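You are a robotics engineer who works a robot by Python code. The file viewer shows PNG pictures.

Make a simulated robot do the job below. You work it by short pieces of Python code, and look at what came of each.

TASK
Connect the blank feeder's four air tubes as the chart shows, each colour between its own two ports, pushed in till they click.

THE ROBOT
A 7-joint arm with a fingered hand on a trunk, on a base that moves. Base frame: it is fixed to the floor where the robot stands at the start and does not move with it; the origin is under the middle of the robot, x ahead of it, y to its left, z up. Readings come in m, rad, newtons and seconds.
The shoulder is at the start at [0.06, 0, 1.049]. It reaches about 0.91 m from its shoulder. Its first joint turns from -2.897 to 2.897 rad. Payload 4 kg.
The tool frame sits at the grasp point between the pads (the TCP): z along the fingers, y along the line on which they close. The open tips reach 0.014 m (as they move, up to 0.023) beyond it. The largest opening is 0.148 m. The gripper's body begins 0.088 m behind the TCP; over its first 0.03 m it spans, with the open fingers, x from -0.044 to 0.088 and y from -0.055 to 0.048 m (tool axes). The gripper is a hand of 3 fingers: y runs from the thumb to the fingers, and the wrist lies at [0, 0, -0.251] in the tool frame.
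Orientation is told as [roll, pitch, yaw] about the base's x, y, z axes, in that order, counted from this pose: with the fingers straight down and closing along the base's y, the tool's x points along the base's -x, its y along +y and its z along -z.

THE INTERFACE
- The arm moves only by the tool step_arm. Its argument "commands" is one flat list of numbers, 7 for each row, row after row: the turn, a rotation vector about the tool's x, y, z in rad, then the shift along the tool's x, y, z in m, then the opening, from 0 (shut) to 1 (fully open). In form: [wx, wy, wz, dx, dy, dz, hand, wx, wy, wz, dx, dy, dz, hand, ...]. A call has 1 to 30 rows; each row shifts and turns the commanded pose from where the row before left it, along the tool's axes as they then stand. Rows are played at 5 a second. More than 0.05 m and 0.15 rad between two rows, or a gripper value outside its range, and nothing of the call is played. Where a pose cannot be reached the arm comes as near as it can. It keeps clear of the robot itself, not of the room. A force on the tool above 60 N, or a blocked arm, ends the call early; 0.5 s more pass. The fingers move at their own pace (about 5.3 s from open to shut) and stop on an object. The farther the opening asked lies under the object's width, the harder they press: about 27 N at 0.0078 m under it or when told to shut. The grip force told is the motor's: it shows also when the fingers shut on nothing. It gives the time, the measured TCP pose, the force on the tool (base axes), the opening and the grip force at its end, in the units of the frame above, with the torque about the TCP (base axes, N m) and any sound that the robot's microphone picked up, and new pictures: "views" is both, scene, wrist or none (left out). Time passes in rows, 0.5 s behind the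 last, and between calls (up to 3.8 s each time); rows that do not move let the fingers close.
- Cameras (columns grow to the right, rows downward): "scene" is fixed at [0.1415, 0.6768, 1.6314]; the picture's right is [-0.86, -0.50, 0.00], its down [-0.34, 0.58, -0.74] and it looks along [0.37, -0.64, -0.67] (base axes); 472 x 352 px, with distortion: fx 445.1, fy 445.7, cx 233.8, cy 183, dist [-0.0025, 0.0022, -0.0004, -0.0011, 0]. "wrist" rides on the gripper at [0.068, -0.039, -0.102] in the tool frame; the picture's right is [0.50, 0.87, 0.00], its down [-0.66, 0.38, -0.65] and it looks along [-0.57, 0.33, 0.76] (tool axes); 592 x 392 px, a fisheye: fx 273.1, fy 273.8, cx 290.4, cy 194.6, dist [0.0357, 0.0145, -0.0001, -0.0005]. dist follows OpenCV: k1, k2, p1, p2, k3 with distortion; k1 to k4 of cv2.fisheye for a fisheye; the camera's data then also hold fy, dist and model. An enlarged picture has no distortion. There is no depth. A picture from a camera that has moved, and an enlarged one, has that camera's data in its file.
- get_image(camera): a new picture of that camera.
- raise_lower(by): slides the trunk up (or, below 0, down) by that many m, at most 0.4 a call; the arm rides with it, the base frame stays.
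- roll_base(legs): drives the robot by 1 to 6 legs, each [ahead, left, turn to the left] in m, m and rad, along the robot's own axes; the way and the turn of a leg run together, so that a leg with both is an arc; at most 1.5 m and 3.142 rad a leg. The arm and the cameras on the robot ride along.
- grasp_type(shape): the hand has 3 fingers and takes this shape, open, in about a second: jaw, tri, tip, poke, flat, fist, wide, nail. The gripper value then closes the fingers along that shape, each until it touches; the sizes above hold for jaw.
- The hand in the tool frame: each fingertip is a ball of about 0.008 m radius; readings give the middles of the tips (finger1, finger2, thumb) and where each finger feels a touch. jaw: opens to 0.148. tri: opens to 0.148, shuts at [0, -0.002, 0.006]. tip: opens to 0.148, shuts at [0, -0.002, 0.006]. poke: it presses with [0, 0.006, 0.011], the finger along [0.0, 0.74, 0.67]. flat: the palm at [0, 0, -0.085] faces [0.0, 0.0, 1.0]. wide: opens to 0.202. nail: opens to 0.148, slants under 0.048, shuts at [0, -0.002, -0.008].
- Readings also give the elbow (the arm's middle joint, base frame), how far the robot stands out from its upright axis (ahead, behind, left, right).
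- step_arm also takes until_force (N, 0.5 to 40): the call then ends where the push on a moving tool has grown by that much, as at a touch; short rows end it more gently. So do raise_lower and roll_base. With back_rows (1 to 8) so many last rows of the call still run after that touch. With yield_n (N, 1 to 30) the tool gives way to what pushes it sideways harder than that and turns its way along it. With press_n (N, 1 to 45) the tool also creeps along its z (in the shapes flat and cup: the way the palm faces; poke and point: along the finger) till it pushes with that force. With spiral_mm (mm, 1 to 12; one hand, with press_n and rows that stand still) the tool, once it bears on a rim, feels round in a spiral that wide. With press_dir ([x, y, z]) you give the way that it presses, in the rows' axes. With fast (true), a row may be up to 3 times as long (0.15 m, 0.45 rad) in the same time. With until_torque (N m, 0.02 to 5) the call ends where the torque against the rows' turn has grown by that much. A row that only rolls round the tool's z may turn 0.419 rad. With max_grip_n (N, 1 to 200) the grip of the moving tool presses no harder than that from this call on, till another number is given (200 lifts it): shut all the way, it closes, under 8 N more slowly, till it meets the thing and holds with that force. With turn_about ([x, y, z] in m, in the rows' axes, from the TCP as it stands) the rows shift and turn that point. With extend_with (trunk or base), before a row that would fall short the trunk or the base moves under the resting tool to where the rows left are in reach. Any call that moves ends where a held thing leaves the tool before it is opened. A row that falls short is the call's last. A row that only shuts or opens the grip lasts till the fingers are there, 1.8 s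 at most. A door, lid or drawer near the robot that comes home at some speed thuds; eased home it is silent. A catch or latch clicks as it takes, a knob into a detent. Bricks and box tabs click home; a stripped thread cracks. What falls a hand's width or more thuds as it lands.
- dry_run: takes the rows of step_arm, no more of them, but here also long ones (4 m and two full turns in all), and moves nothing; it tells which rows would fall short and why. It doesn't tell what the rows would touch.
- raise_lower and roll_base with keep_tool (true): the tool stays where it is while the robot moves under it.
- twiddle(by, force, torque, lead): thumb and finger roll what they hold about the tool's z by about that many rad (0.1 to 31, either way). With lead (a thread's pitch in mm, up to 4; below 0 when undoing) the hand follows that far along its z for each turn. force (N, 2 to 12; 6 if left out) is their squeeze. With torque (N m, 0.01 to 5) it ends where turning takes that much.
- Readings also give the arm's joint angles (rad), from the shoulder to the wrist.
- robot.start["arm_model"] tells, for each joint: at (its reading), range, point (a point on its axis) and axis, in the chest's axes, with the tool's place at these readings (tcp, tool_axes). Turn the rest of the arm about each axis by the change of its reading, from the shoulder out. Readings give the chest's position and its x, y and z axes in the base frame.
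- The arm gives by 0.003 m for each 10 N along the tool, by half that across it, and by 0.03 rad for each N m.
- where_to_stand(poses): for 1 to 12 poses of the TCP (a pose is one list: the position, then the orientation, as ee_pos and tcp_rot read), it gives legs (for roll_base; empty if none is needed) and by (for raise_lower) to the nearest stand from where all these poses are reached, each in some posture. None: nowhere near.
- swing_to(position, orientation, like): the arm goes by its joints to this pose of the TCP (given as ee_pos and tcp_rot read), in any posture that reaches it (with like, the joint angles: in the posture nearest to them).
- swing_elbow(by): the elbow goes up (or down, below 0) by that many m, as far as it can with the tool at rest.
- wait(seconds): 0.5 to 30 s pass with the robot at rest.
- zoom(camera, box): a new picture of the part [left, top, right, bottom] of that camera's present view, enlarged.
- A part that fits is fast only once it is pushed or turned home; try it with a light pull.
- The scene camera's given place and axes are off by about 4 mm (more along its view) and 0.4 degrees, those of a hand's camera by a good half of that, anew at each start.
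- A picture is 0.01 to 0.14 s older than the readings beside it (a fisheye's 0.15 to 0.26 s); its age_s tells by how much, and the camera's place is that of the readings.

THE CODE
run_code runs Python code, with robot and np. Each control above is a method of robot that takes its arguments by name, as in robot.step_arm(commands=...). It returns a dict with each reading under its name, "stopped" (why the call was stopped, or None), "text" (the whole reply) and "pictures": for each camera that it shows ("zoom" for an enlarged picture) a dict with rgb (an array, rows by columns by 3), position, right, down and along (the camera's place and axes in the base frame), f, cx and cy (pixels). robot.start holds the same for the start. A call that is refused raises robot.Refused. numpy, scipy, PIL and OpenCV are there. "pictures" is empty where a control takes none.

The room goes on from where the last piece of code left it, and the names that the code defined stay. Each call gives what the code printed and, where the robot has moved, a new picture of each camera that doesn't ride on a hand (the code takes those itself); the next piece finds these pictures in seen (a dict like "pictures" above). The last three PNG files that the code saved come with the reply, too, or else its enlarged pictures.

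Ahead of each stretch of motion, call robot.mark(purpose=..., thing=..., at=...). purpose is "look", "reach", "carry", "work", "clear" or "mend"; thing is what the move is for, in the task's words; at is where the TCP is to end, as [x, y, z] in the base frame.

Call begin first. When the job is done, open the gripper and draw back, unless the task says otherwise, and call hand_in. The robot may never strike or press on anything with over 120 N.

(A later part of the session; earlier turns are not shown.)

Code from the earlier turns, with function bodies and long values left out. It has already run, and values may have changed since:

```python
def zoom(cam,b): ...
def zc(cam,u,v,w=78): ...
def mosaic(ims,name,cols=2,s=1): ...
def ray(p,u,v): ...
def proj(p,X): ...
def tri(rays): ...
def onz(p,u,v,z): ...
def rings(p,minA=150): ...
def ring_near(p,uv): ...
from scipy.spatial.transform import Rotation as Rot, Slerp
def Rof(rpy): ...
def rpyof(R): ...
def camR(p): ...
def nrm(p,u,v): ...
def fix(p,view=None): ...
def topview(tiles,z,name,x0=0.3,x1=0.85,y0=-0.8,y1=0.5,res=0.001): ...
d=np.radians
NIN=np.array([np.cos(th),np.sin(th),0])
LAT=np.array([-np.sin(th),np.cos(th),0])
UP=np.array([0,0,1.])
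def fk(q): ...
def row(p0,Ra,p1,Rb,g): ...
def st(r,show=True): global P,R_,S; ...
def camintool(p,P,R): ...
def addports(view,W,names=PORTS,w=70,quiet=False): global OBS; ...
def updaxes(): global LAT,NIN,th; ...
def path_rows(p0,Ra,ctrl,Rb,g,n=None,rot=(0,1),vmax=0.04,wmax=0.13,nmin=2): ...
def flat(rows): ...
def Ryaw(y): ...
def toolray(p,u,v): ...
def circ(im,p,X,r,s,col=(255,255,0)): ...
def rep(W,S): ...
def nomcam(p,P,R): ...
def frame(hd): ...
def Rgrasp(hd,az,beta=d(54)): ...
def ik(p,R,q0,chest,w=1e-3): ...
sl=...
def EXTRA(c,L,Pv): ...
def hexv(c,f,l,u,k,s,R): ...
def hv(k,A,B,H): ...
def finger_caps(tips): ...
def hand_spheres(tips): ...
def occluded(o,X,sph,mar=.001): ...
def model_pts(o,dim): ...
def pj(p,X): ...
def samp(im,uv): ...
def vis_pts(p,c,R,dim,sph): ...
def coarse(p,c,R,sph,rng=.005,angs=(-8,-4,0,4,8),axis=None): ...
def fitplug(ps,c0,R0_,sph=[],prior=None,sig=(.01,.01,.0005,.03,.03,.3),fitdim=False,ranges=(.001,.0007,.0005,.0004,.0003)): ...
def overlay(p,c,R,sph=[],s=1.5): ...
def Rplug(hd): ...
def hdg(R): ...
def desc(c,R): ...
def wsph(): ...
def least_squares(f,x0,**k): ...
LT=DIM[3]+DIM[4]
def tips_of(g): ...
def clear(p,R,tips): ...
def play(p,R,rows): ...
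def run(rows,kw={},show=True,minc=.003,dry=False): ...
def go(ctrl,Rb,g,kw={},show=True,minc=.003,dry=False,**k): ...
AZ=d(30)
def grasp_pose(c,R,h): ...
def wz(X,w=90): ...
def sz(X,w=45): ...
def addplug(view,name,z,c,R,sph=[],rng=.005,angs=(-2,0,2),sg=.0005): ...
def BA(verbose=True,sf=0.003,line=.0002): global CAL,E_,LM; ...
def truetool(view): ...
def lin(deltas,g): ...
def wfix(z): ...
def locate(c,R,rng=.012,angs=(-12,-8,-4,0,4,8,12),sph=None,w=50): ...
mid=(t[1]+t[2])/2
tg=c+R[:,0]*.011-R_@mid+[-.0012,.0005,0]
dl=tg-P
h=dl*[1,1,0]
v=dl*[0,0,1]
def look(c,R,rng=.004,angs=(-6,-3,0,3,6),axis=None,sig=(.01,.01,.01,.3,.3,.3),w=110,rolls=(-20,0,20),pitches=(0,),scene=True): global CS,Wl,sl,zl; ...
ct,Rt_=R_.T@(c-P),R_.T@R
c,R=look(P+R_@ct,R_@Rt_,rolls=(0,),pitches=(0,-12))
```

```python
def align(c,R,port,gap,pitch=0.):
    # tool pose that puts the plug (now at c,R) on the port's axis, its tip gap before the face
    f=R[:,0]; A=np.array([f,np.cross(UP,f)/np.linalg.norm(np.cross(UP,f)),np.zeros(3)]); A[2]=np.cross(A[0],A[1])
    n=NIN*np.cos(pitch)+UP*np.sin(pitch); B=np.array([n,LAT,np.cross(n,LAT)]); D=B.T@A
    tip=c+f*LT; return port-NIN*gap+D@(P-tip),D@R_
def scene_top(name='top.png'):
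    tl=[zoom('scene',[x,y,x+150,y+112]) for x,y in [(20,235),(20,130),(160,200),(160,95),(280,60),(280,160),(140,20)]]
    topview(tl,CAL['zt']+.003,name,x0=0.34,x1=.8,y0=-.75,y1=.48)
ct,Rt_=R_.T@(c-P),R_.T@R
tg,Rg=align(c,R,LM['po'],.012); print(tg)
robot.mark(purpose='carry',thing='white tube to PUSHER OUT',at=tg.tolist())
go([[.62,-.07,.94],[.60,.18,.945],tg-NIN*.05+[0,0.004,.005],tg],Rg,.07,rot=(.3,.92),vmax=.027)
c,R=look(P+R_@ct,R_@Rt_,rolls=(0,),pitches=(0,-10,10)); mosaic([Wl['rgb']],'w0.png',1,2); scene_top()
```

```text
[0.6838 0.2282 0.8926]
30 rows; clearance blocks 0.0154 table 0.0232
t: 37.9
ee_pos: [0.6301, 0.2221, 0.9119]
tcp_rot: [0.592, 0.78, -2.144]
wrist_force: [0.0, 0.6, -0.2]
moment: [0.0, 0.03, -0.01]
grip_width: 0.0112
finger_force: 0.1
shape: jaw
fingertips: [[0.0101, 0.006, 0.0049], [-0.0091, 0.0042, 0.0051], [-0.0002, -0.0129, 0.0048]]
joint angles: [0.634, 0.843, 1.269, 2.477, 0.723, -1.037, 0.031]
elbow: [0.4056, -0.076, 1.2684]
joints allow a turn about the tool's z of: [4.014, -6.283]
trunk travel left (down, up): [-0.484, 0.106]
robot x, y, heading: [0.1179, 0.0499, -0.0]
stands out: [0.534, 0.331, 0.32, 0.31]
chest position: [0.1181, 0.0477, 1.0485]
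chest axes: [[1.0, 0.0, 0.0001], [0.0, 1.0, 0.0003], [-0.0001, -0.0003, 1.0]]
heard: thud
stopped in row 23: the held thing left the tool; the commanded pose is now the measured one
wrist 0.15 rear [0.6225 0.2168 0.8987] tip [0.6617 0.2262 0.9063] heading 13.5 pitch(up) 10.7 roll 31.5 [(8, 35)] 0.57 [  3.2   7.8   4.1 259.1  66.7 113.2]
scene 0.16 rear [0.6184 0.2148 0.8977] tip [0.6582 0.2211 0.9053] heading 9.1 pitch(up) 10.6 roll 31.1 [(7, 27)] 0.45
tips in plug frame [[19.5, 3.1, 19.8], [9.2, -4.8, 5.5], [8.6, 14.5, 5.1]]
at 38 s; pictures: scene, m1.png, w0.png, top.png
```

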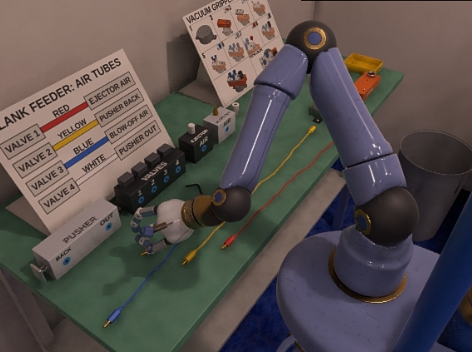

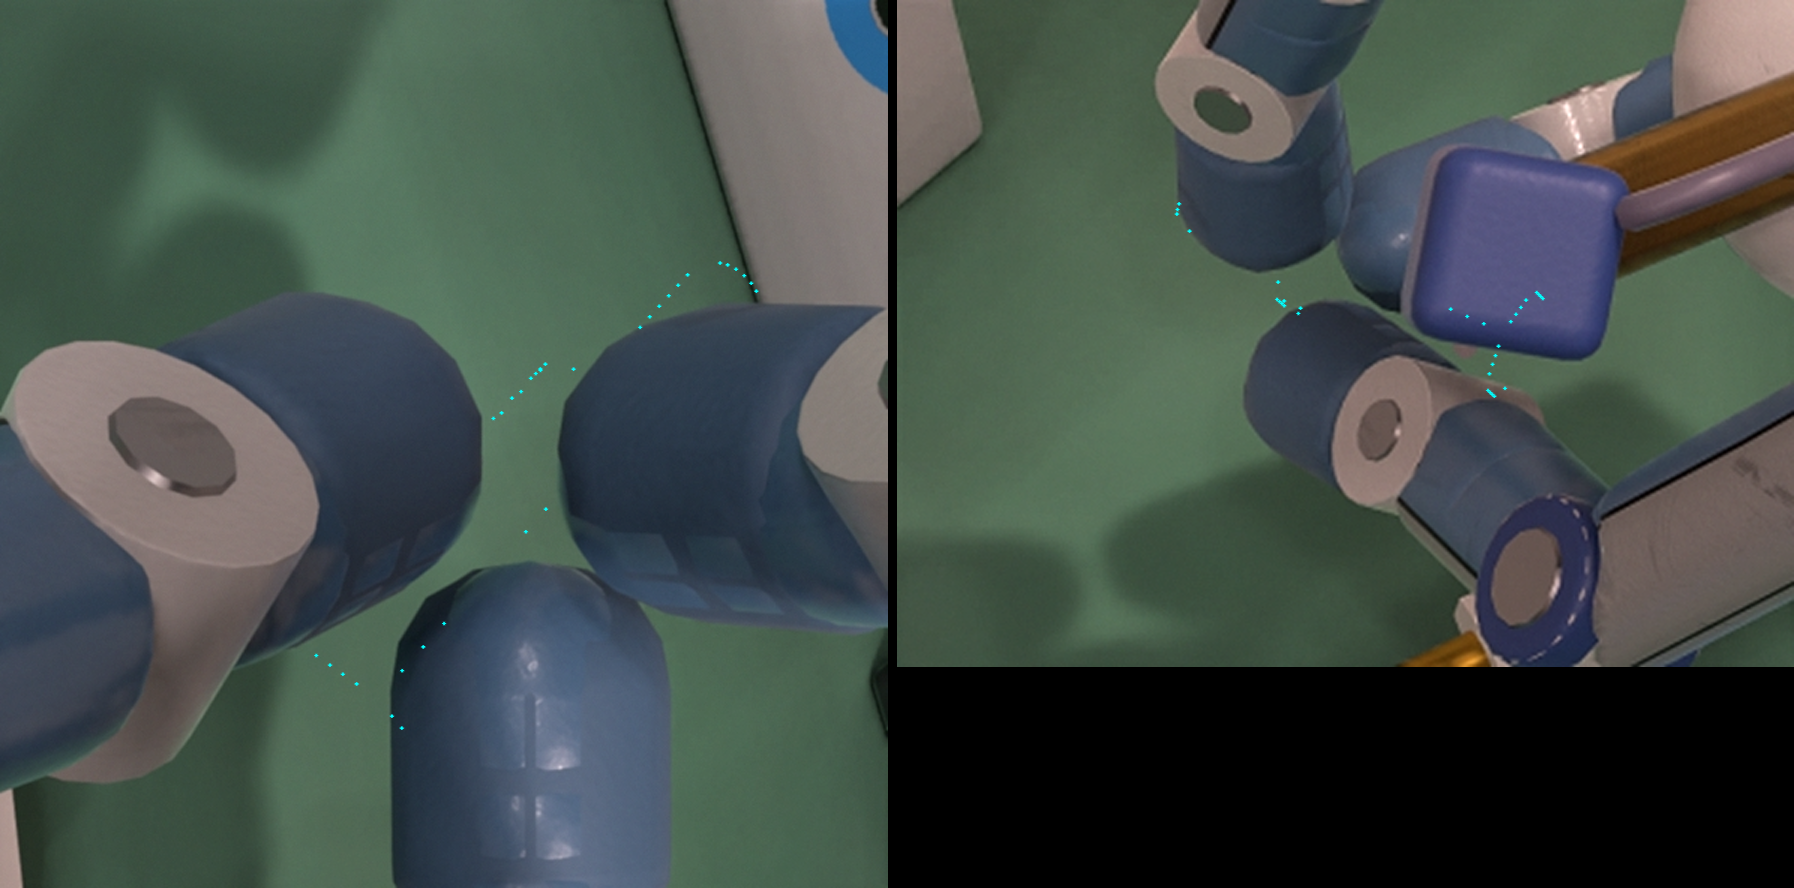

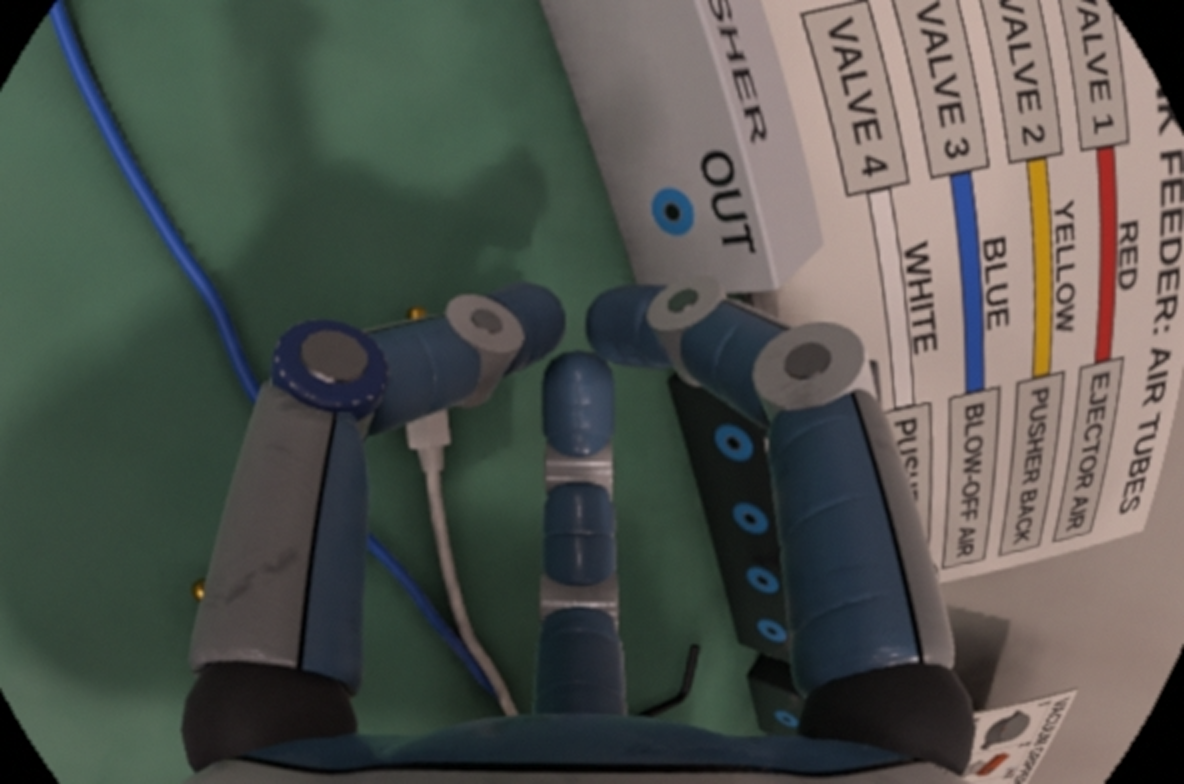

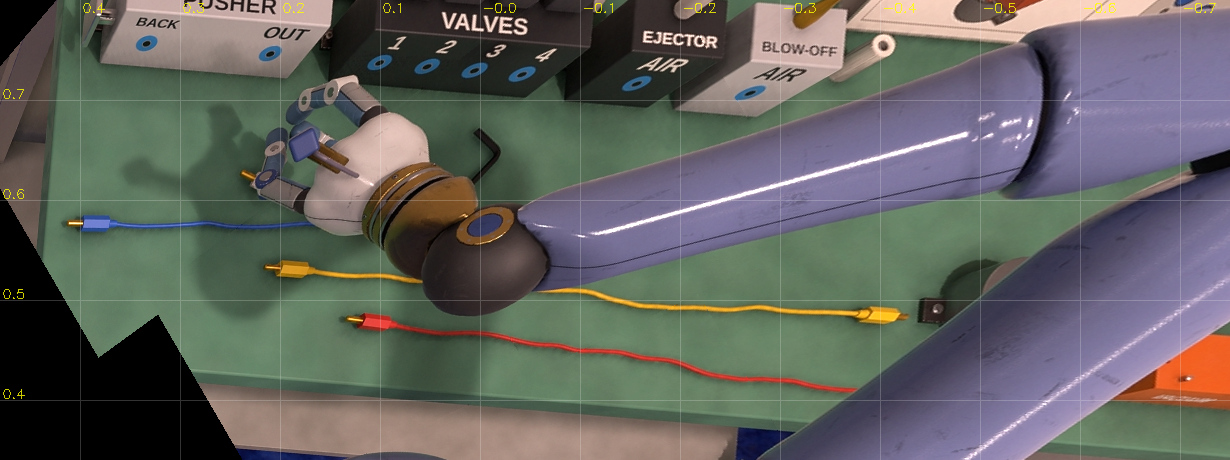

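```python
addports('W5',Wl,quiet=True); BA(False,sf=1e-5); updaxes(); print(CAL['zt'],CAL['zc'],CAL['W5'],truetool('W5')[0]-P)
Wf=fix(Wl,'W5'); t_=onz(Wf,417/2,310/2,CAL['zc']); r_=onz(Wf,430/2,447/2,CAL['zc']); print(t_,r_,np.linalg.norm(t_-r_))
R=Rplug(np.arctan2(*(t_-r_)[1::-1])); c=r_; print(desc(c,R))
def grasp_pose(c,R,h,sf=.010,beta=54,roll=1.5):
    hd=hdg(R); f,l=frame(hd); Rg=Rot.from_rotvec(f*d(roll)).as_matrix()@Rgrasp(hd,AZ,d(beta)); t=np.array(tips_of(.11)); mid=(t[1]+t[2])/2
    pin=c+f*sf; pin[2]=CAL['zc']+h
    return pin-Rg@mid,Rg
tg,Rg=grasp_pose(c,R,.016); print(tg)
robot.mark(purpose='mend',thing='white tube, left plug',at=tg.tolist())
go([tg+[0,0,.02],tg],Rg,.15,rot=(0,.85))
c,R=look(c,R,rng=.006,sig=(.01,.01,.001,.3,.02,.3))
```

```text
0.8522589389779183 0.8580287270965127 [ 0.     -0.0005  0.0021  0.0061 -0.0003 -0.0042] [ 0.0028 -0.0008 -0.0006]
[0.627  0.2402 0.858 ] [0.6084 0.2036 0.858 ] 0.04109459111868712
rear [0.6084 0.2036 0.858 ] tip [0.6269 0.2401 0.858 ] heading 63.1 pitch(up) 0.0 roll 0.0
[0.6131 0.2123 0.8841]
12 rows; clearance blocks 0.0728 table 0.0114
t: 40.6
ee_pos: [0.614, 0.2128, 0.8828]
tcp_rot: [0.578, 0.8, -1.28]
wrist_force: [0.0, 0.1, 0.2]
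moment: [-0.02, 0.03, -0.02]
grip_width: 0.0234
finger_force: 0.1
shape: jaw
fingertips: [[0.0169, 0.009, 0.0055], [-0.0178, 0.0095, 0.0052], [0.0006, -0.0193, 0.007]]
joint angles: [1.025, 1.026, 1.183, 2.262, 0.11, 0.058, -0.401]
elbow: [0.3605, -0.1864, 1.214]
joints allow a turn about the tool's z of: [4.538, -4.014]
trunk travel left (down, up): [-0.484, 0.106]
robot x, y, heading: [0.1179, 0.0499, -0.0]
stands out: [0.528, 0.331, 0.32, 0.314]
chest position: [0.1183, 0.0481, 1.0481]
chest axes: [[1.0, 0.0, 0.0], [0.0, 1.0, -0.0001], [0.0, 0.0001, 1.0]]
wrist 0.92 rear [0.6062 0.2042 0.8577] tip [0.6243 0.2411 0.8575] heading 63.9 pitch(up) -0.3 roll 30.0 [(66, 67)] 0.53 [ 0.6  0.9  0.8 14.7  7.4 11.8]
scene 0.77 rear [0.6076 0.2044 0.8584] tip [0.6256 0.2412 0.8584] heading 64.0 pitch(up) 0.0 roll 32.1 [(74, 77)] 0.58
tips in plug frame [[26.7, -3.1, 37.5], [8.9, -20.0, 12.9], [11.7, 14.1, 14.1]]
at 41 s; pictures: scene, m1.png
```

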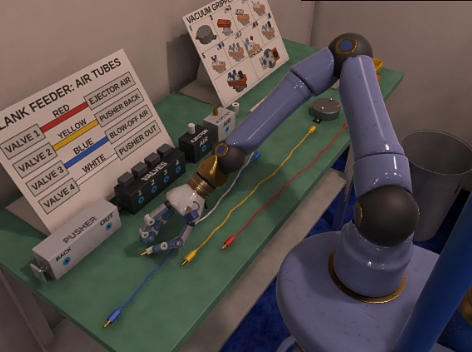

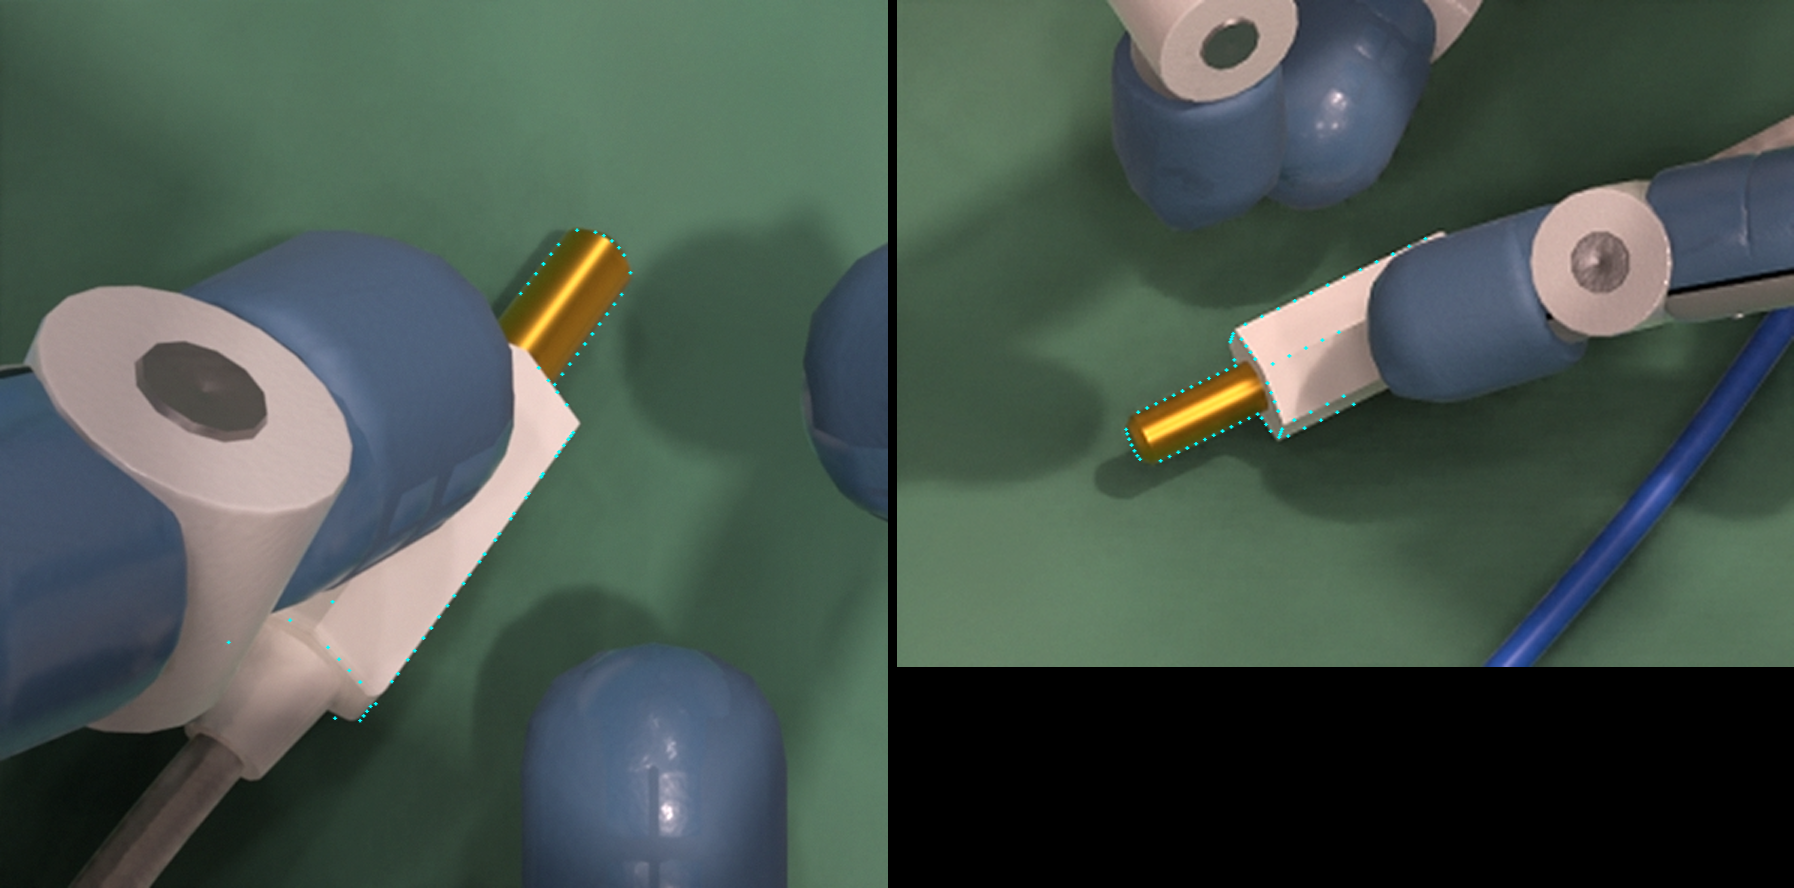

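```python
def brief(): print({k:S.get(k) for k in ['t','ee_pos','wrist_force','mean force','grip_width','finger_force','touch','heard','stopped'] if S.get(k) is not None})
def wedge():
    t=S.get('touch')
    if t and t[1] and t[2]:
        n=[np.array(t[i])-S['fingertips'][i] for i in(1,2)]; n=[x/np.linalg.norm(x) for x in n]; print('wedge half-angle %.1f'%np.degrees(np.arcsin(-(R_@(n[0]+n[1]))[2]/2)))
tg,Rg=grasp_pose(c,R,0.0); tg=tg+frame(hdg(R))[1]*-.0005; dl=tg-P; print(dl)
robot.mark(purpose='mend',thing='white tube, left plug',at=tg.tolist())
h=dl*[1,1,0]; v=dl*[0,0,1]
run(lin([h*.6+v*.15,h*.4+v*.25,v*.3,v*.2,v*.1],.13),show=False); brief()
_=look(c,R,rolls=(0,))
```

```text
[-0.0027 -0.     -0.0147]
5 rows; clearance blocks 0.0789 table -0.0040
{'t': 41.8, 'ee_pos': [0.6102, 0.2123, 0.8699], 'wrist_force': [-0.2, -0.9, 1.8], 'grip_width': 0.0204, 'finger_force': 2.8, 'touch': [None, [-0.0112, 0.0014, 0.0062], [-0.0034, -0.0103, 0.0057]]}
wrist 0.83 rear [0.6037 0.2041 0.8593] tip [0.6223 0.2407 0.8589] heading 63.1 pitch(up) -0.6 roll 31.3 [(67, 72)] 0.36 [ 0.6  0.9  0.4 21.5  5.8 10.4]
scene 0.75 rear [0.6069 0.2047 0.8581] tip [0.6249 0.2415 0.8581] heading 64.0 pitch(up) 0.0 roll 32.9 [(72, 81)] 0.63
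tips in plug frame [[21.5, -2.5, 18.7], [9.9, -14.7, 2.9], [9.1, 12.0, 2.5]]
at 42 s; pictures: scene, m1.png
```

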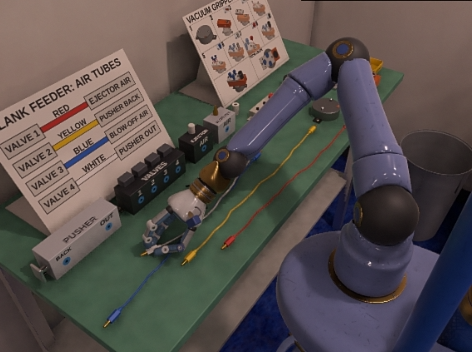

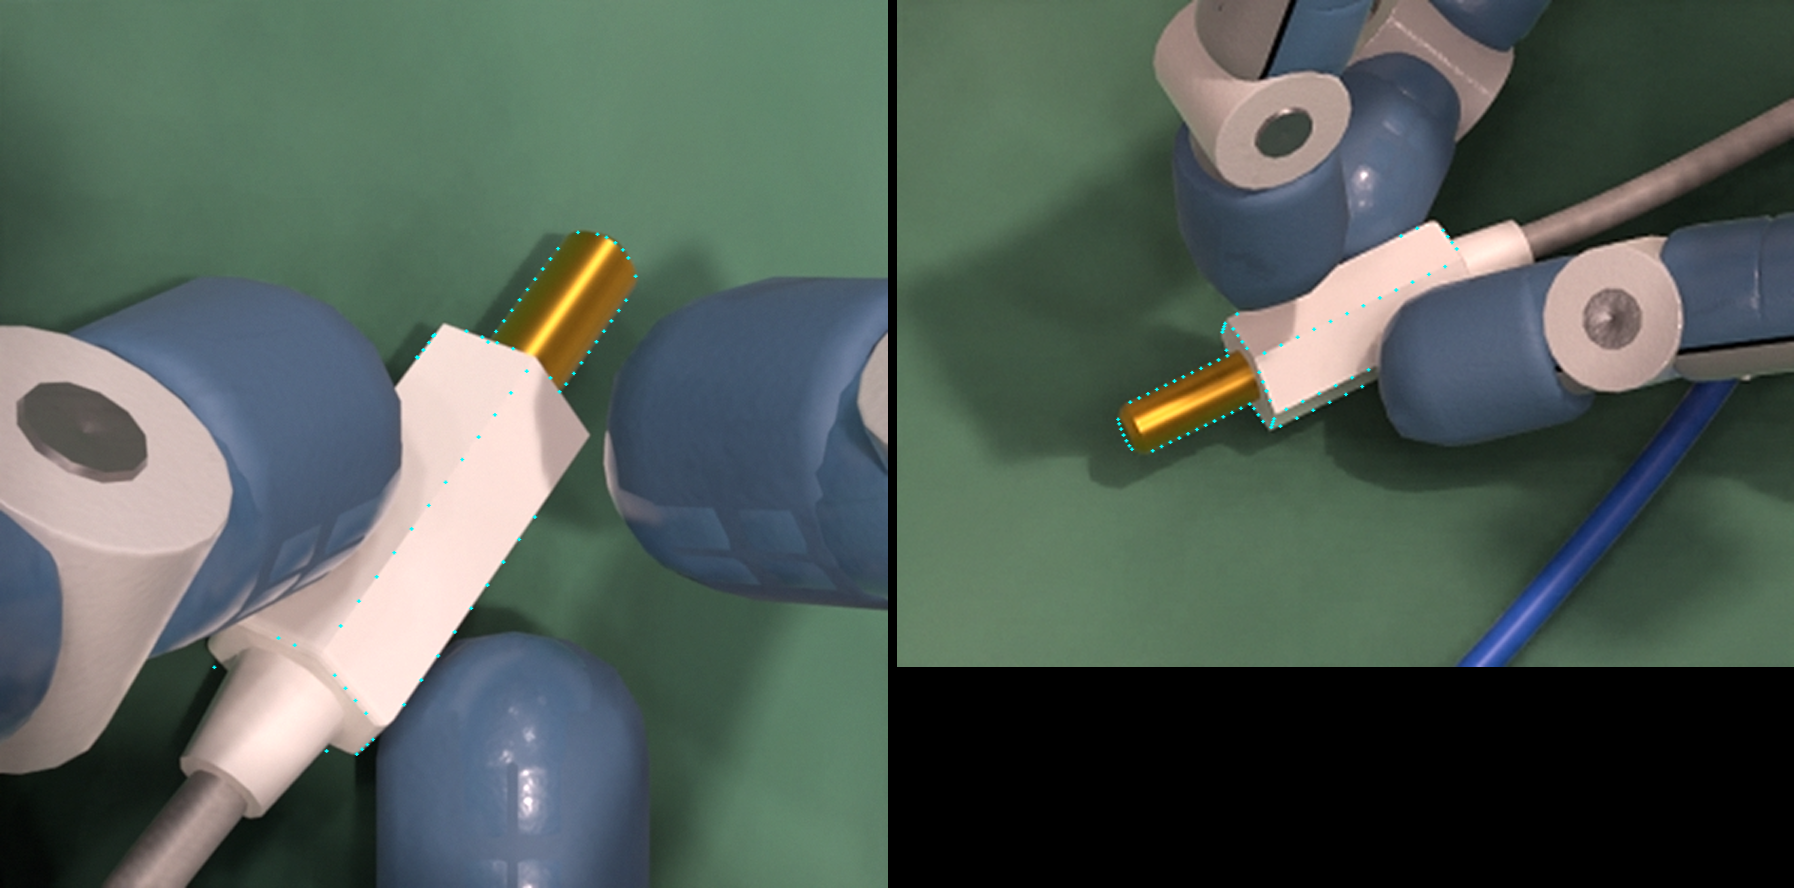

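```python
wedge(); print(S['fingertips'])
run(lin([[0,0,0],[0,0,-.0012],[0,0,-.0013],[0,0,0],[0,0,0]],.13),dict(max_grip_n=1),show=False); brief(); wedge(); print(S['fingertips'])
c,R=look(c,R,rolls=(0,))
```

```text
wedge half-angle 21.3
[[0.0113, 0.0068, 0.0044], [-0.0117, 0.0081, 0.004], [0.0004, -0.0157, 0.0041]]
5 rows; clearance blocks 0.0810 table -0.0047
{'t': 43.0, 'ee_pos': [0.6117, 0.2139, 0.8687], 'wrist_force': [-2.0, 0.2, 6.2], 'mean force': [-1.31, 0.43, 6.69], 'grip_width': 0.0199, 'finger_force': 0.9, 'touch': [None, [-0.0156, 0.0055, 0.0083], [-0.0035, -0.0149, 0.0121]]}
wedge half-angle 61.0
[[0.0141, 0.0086, 0.0049], [-0.0134, 0.0091, 0.005], [0.0002, -0.015, 0.0048]]
wrist 0.81 rear [0.6064 0.2058 0.8601] tip [0.6246 0.2426 0.8599] heading 63.7 pitch(up) -0.3 roll 32.6 [(67, 75)] 0.42 [ 0.6  0.9  0.5 22.7  5.5 10.9]
scene 0.70 rear [0.6067 0.2049 0.8585] tip [0.6246 0.2418 0.8586] heading 64.1 pitch(up) 0.1 roll 33.0 [(71, 84)] 0.64
tips in plug frame [[23.2, -2.0, 19.2], [9.4, -15.5, -0.4], [9.3, 12.2, 0.3]]
at 43 s; pictures: scene, m1.png
```

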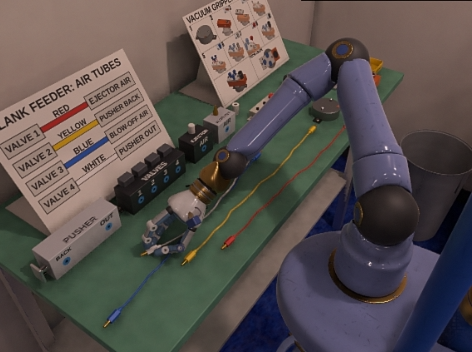

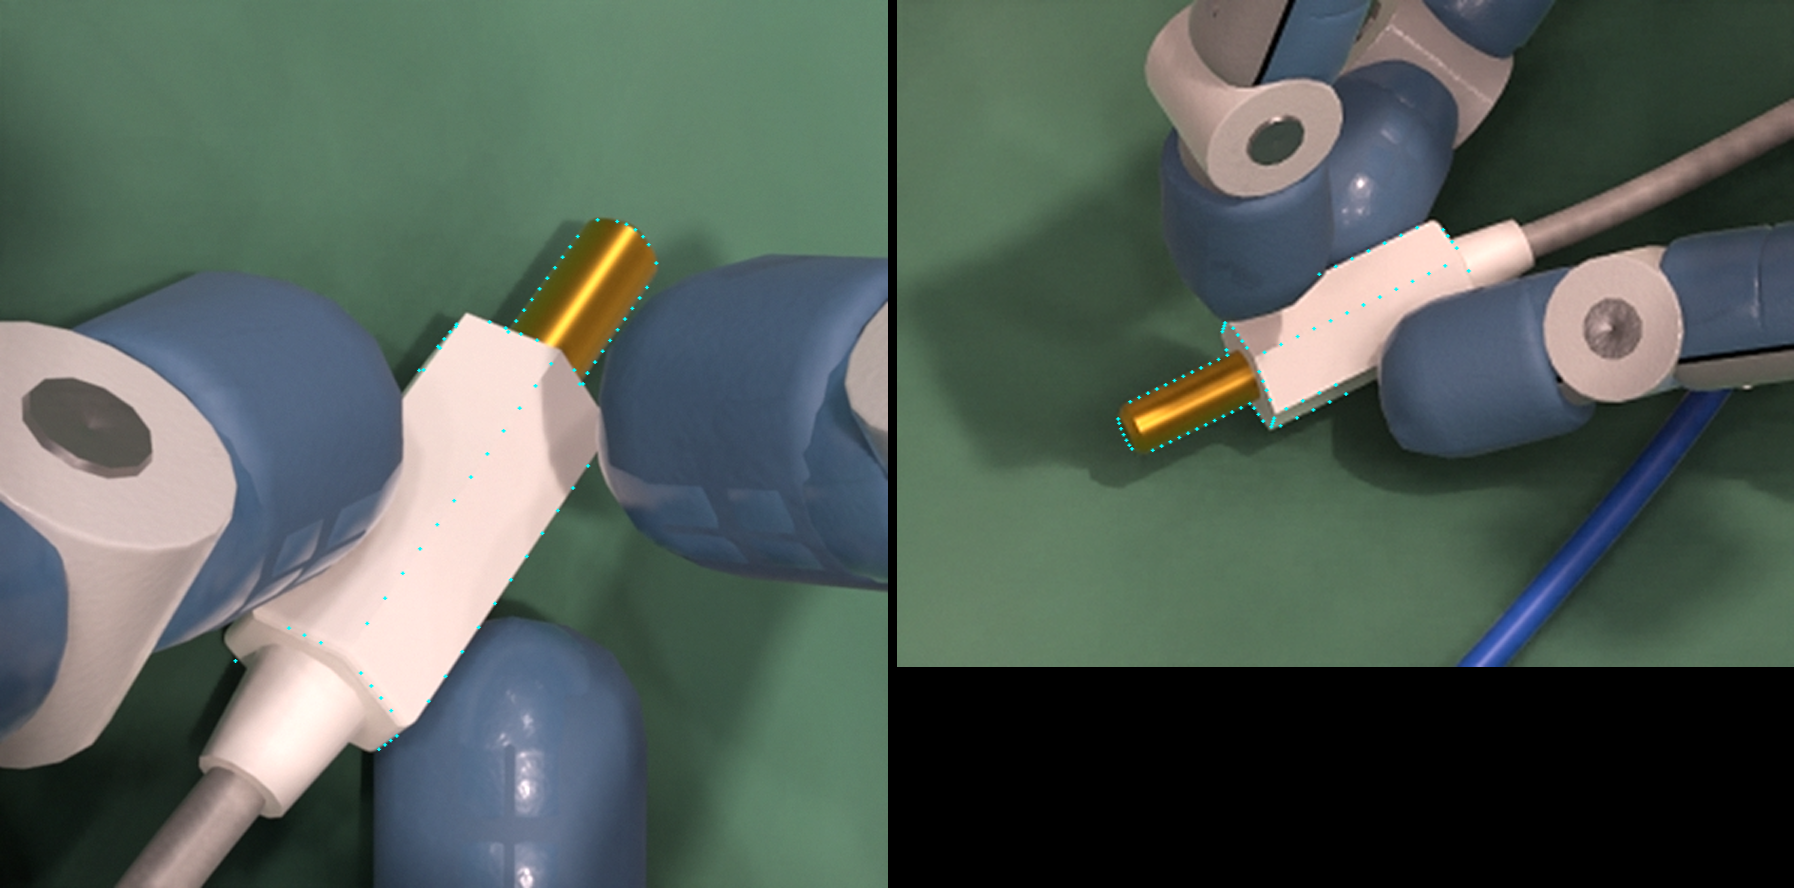

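```python
ct,Rt_=R_.T@(c-P),R_.T@R
robot.mark(purpose='carry',thing='white tube, left plug',at=(P+[0,0,.024]).tolist())
run(lin([[0,0,0]]*4+[[0,0,.002],[0,0,.004],[0,0,.006],[0,0,.007],[0,0,.005]],.09),dict(max_grip_n=4),show=False); brief(); wedge(); print(S['fingertips'])
c,R=look(P+R_@ct,R_@Rt_,rolls=(0,),pitches=(0,-12))
```

```text
9 rows; clearance blocks 0.0799 table -0.0018
{'t': 45.2, 'ee_pos': [0.6104, 0.2112, 0.8911], 'wrist_force': [0.4, 0.6, -1.0], 'grip_width': 0.0202, 'finger_force': 4.0, 'touch': [None, [-0.0098, 0.0015, 0.005], [-0.0044, -0.0106, 0.0058]]}
wedge half-angle 16.7
[[0.0115, 0.0061, 0.0028], [-0.0119, 0.0073, 0.0037], [0.0002, -0.015, 0.0048]]
wrist 0.83 rear [0.6038 0.2027 0.883 ] tip [0.6225 0.2392 0.8836] heading 62.9 pitch(up) 0.8 roll 31.0 [(60, 65)] 0.38 [ 0.7  1.   0.5 18.8  5.8 12.4]
scene 0.73 rear [0.6058 0.2045 0.8824] tip [0.6241 0.2411 0.8835] heading 63.4 pitch(up) 1.5 roll 30.0 [(78, 83)] 0.54
tips in plug frame [[20.4, -1.7, 17.1], [9.7, -14.0, 0.2], [10.1, 11.4, -0.2]]
at 45 s; pictures: scene, m1.png
```

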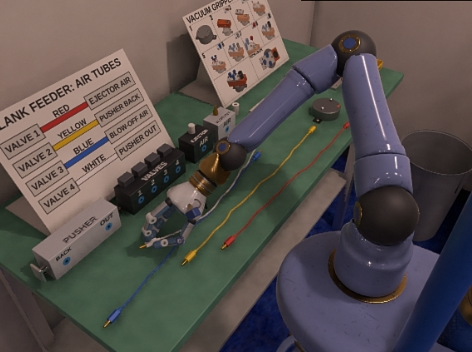

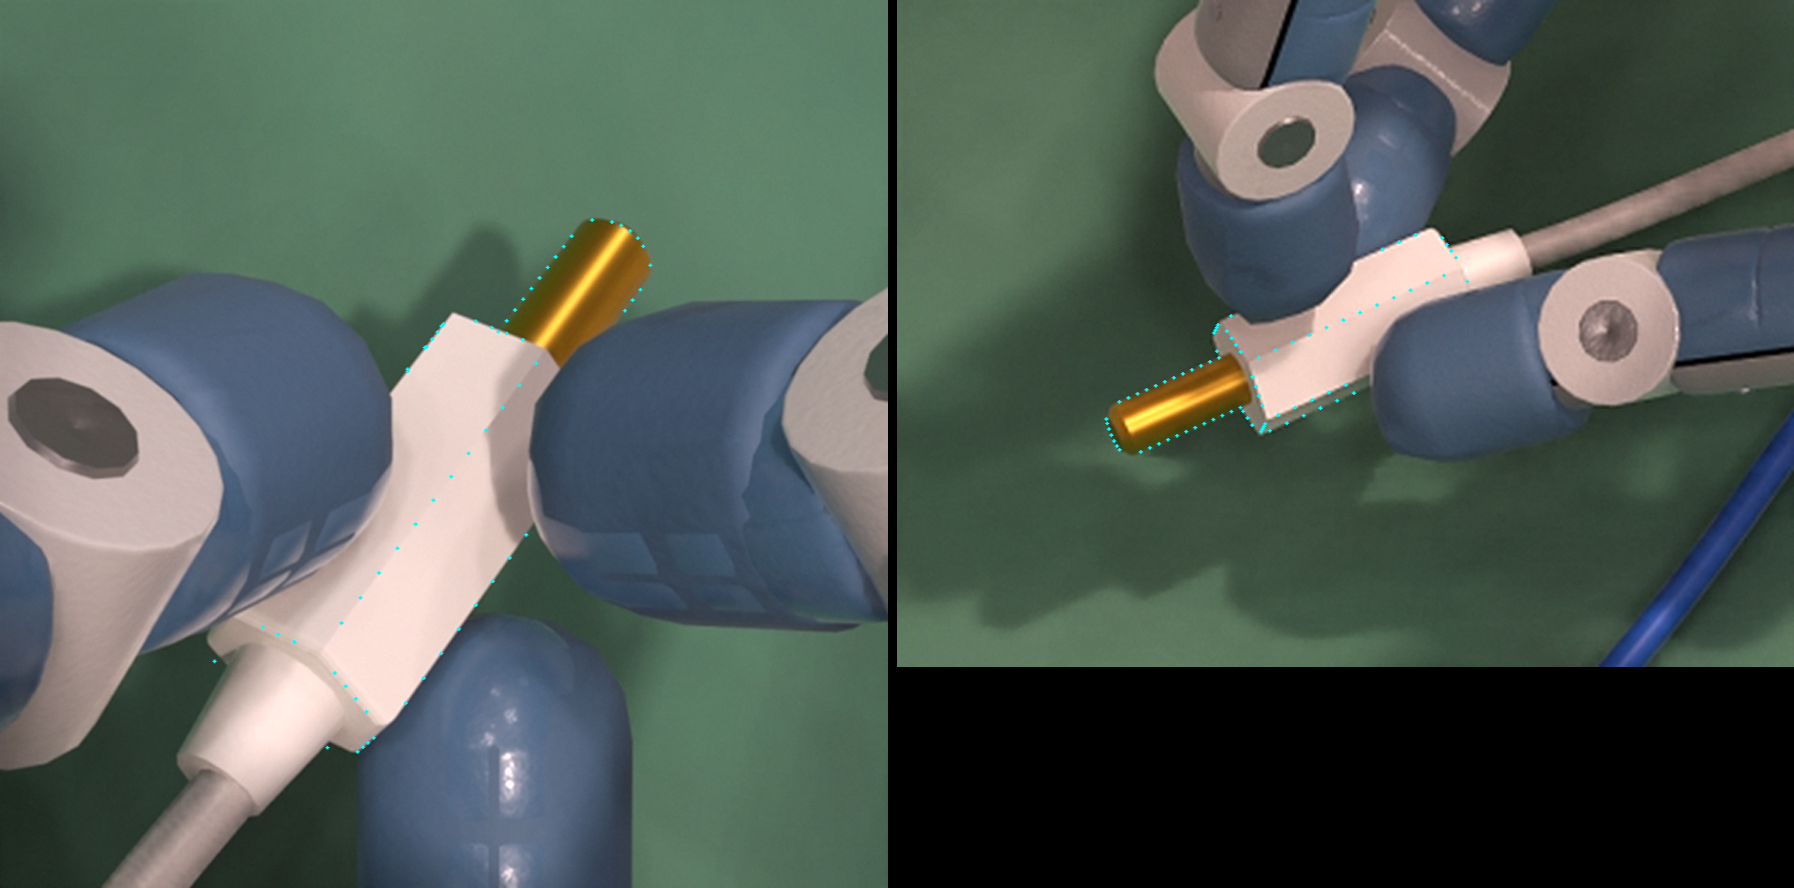

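```python
scene_top(); mosaic([Wl['rgb']],'w0.png',1,2)
```

```text
at 45 s; pictures: top.png, w0.png
```

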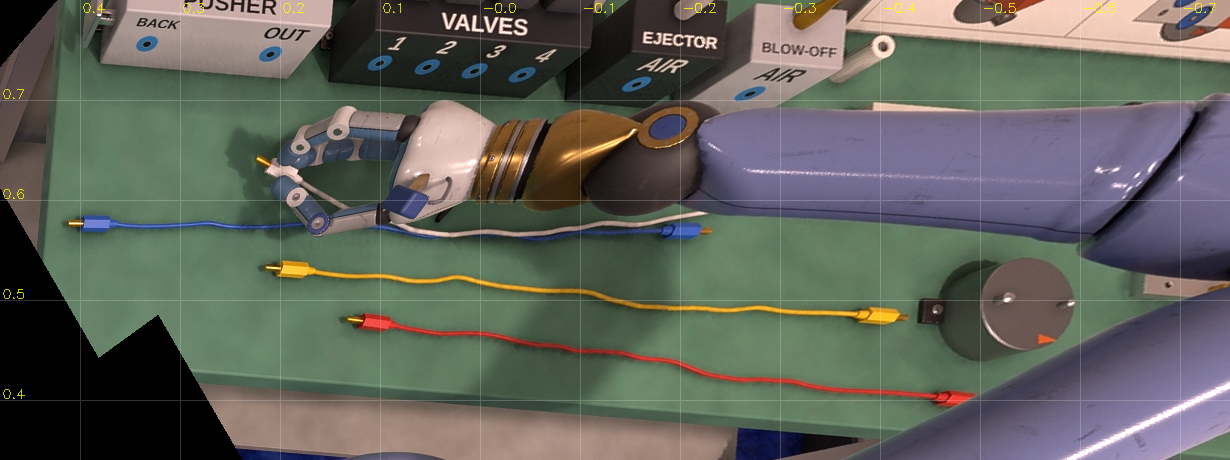

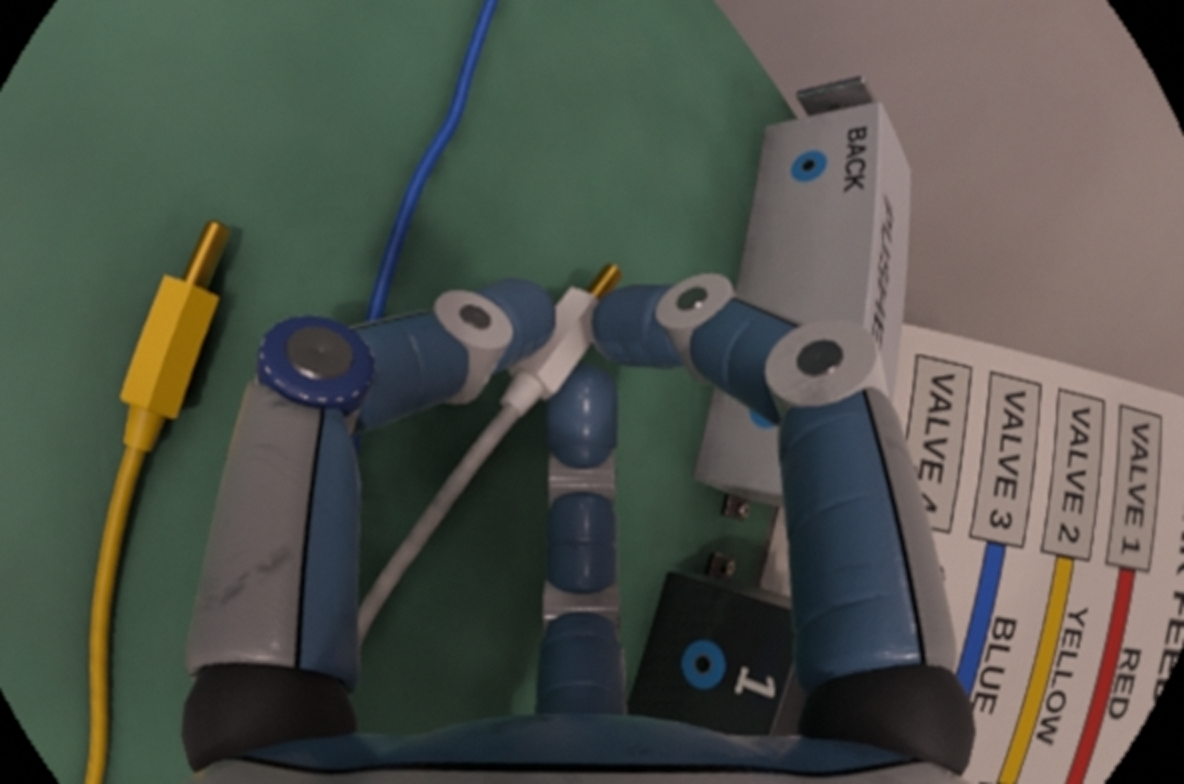

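```python
ct,Rt_=R_.T@(c-P),R_.T@R
tg,Rg=align(c,R,LM['po'],.010); print(tg)
robot.mark(purpose='carry',thing='white tube to PUSHER OUT',at=tg.tolist())
go([tg-NIN*.055+LAT*.012,tg],Rg,.09,rot=(0,1),vmax=.012,wmax=.09)
c,R=look(P+R_@ct,R_@Rt_,rolls=(0,),pitches=(0,-10,10),angs=(-4,0,4,8,12,16,20)); mosaic([Wl['rgb']],'w0.png',1,2); scene_top()
```

```text
[0.6856 0.2269 0.8892]
20 rows; clearance blocks 0.0204 table 0.0196
t: 49.5
ee_pos: [0.6863, 0.2289, 0.8894]
tcp_rot: [0.564, 0.791, -2.473]
wrist_force: [0.3, 0.0, 0.2]
moment: [0.0, 0.0, -0.02]
grip_width: 0.0147
finger_force: 3.9
shape: jaw
fingertips: [[0.0093, 0.0049, 0.0026], [-0.0122, 0.0086, 0.0051], [-0.0004, -0.0147, 0.0059]]
touch: [-, [-0.0091, 0.0026, 0.0061], [-0.0033, -0.0091, 0.0076]]
joint angles: [0.377, 0.983, 1.157, 2.213, 0.888, -1.269, 0.096]
elbow: [0.4605, -0.0243, 1.2203]
joints allow a turn about the tool's z of: [3.84, -6.283]
trunk travel left (down, up): [-0.484, 0.106]
robot x, y, heading: [0.1179, 0.0499, -0.0]
stands out: [0.588, 0.331, 0.32, 0.31]
chest position: [0.1184, 0.0482, 1.0485]
chest axes: [[1.0, 0.0, -0.0002], [0.0, 1.0, -0.0002], [0.0002, 0.0002, 1.0]]
wrist 0.89 rear [0.678  0.2303 0.8794] tip [0.719  0.2293 0.8792] heading -1.4 pitch(up) -0.4 roll 30.7 [(66, 70)] 0.28 [ 0.5  0.8  0.4 15.1  5.9 10.7]
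scene 0.24 rear [0.6812 0.2295 0.8799] tip [0.722  0.2256 0.8806] heading -5.5 pitch(up) 1.0 roll 29.6 [(32, 51)] 0.88
tips in plug frame [[16.6, -1.5, 16.9], [7.9, -14.5, 1.5], [9.2, 11.6, 0.7]]
at 50 s; pictures: scene, m1.png, w0.png, top.png
```

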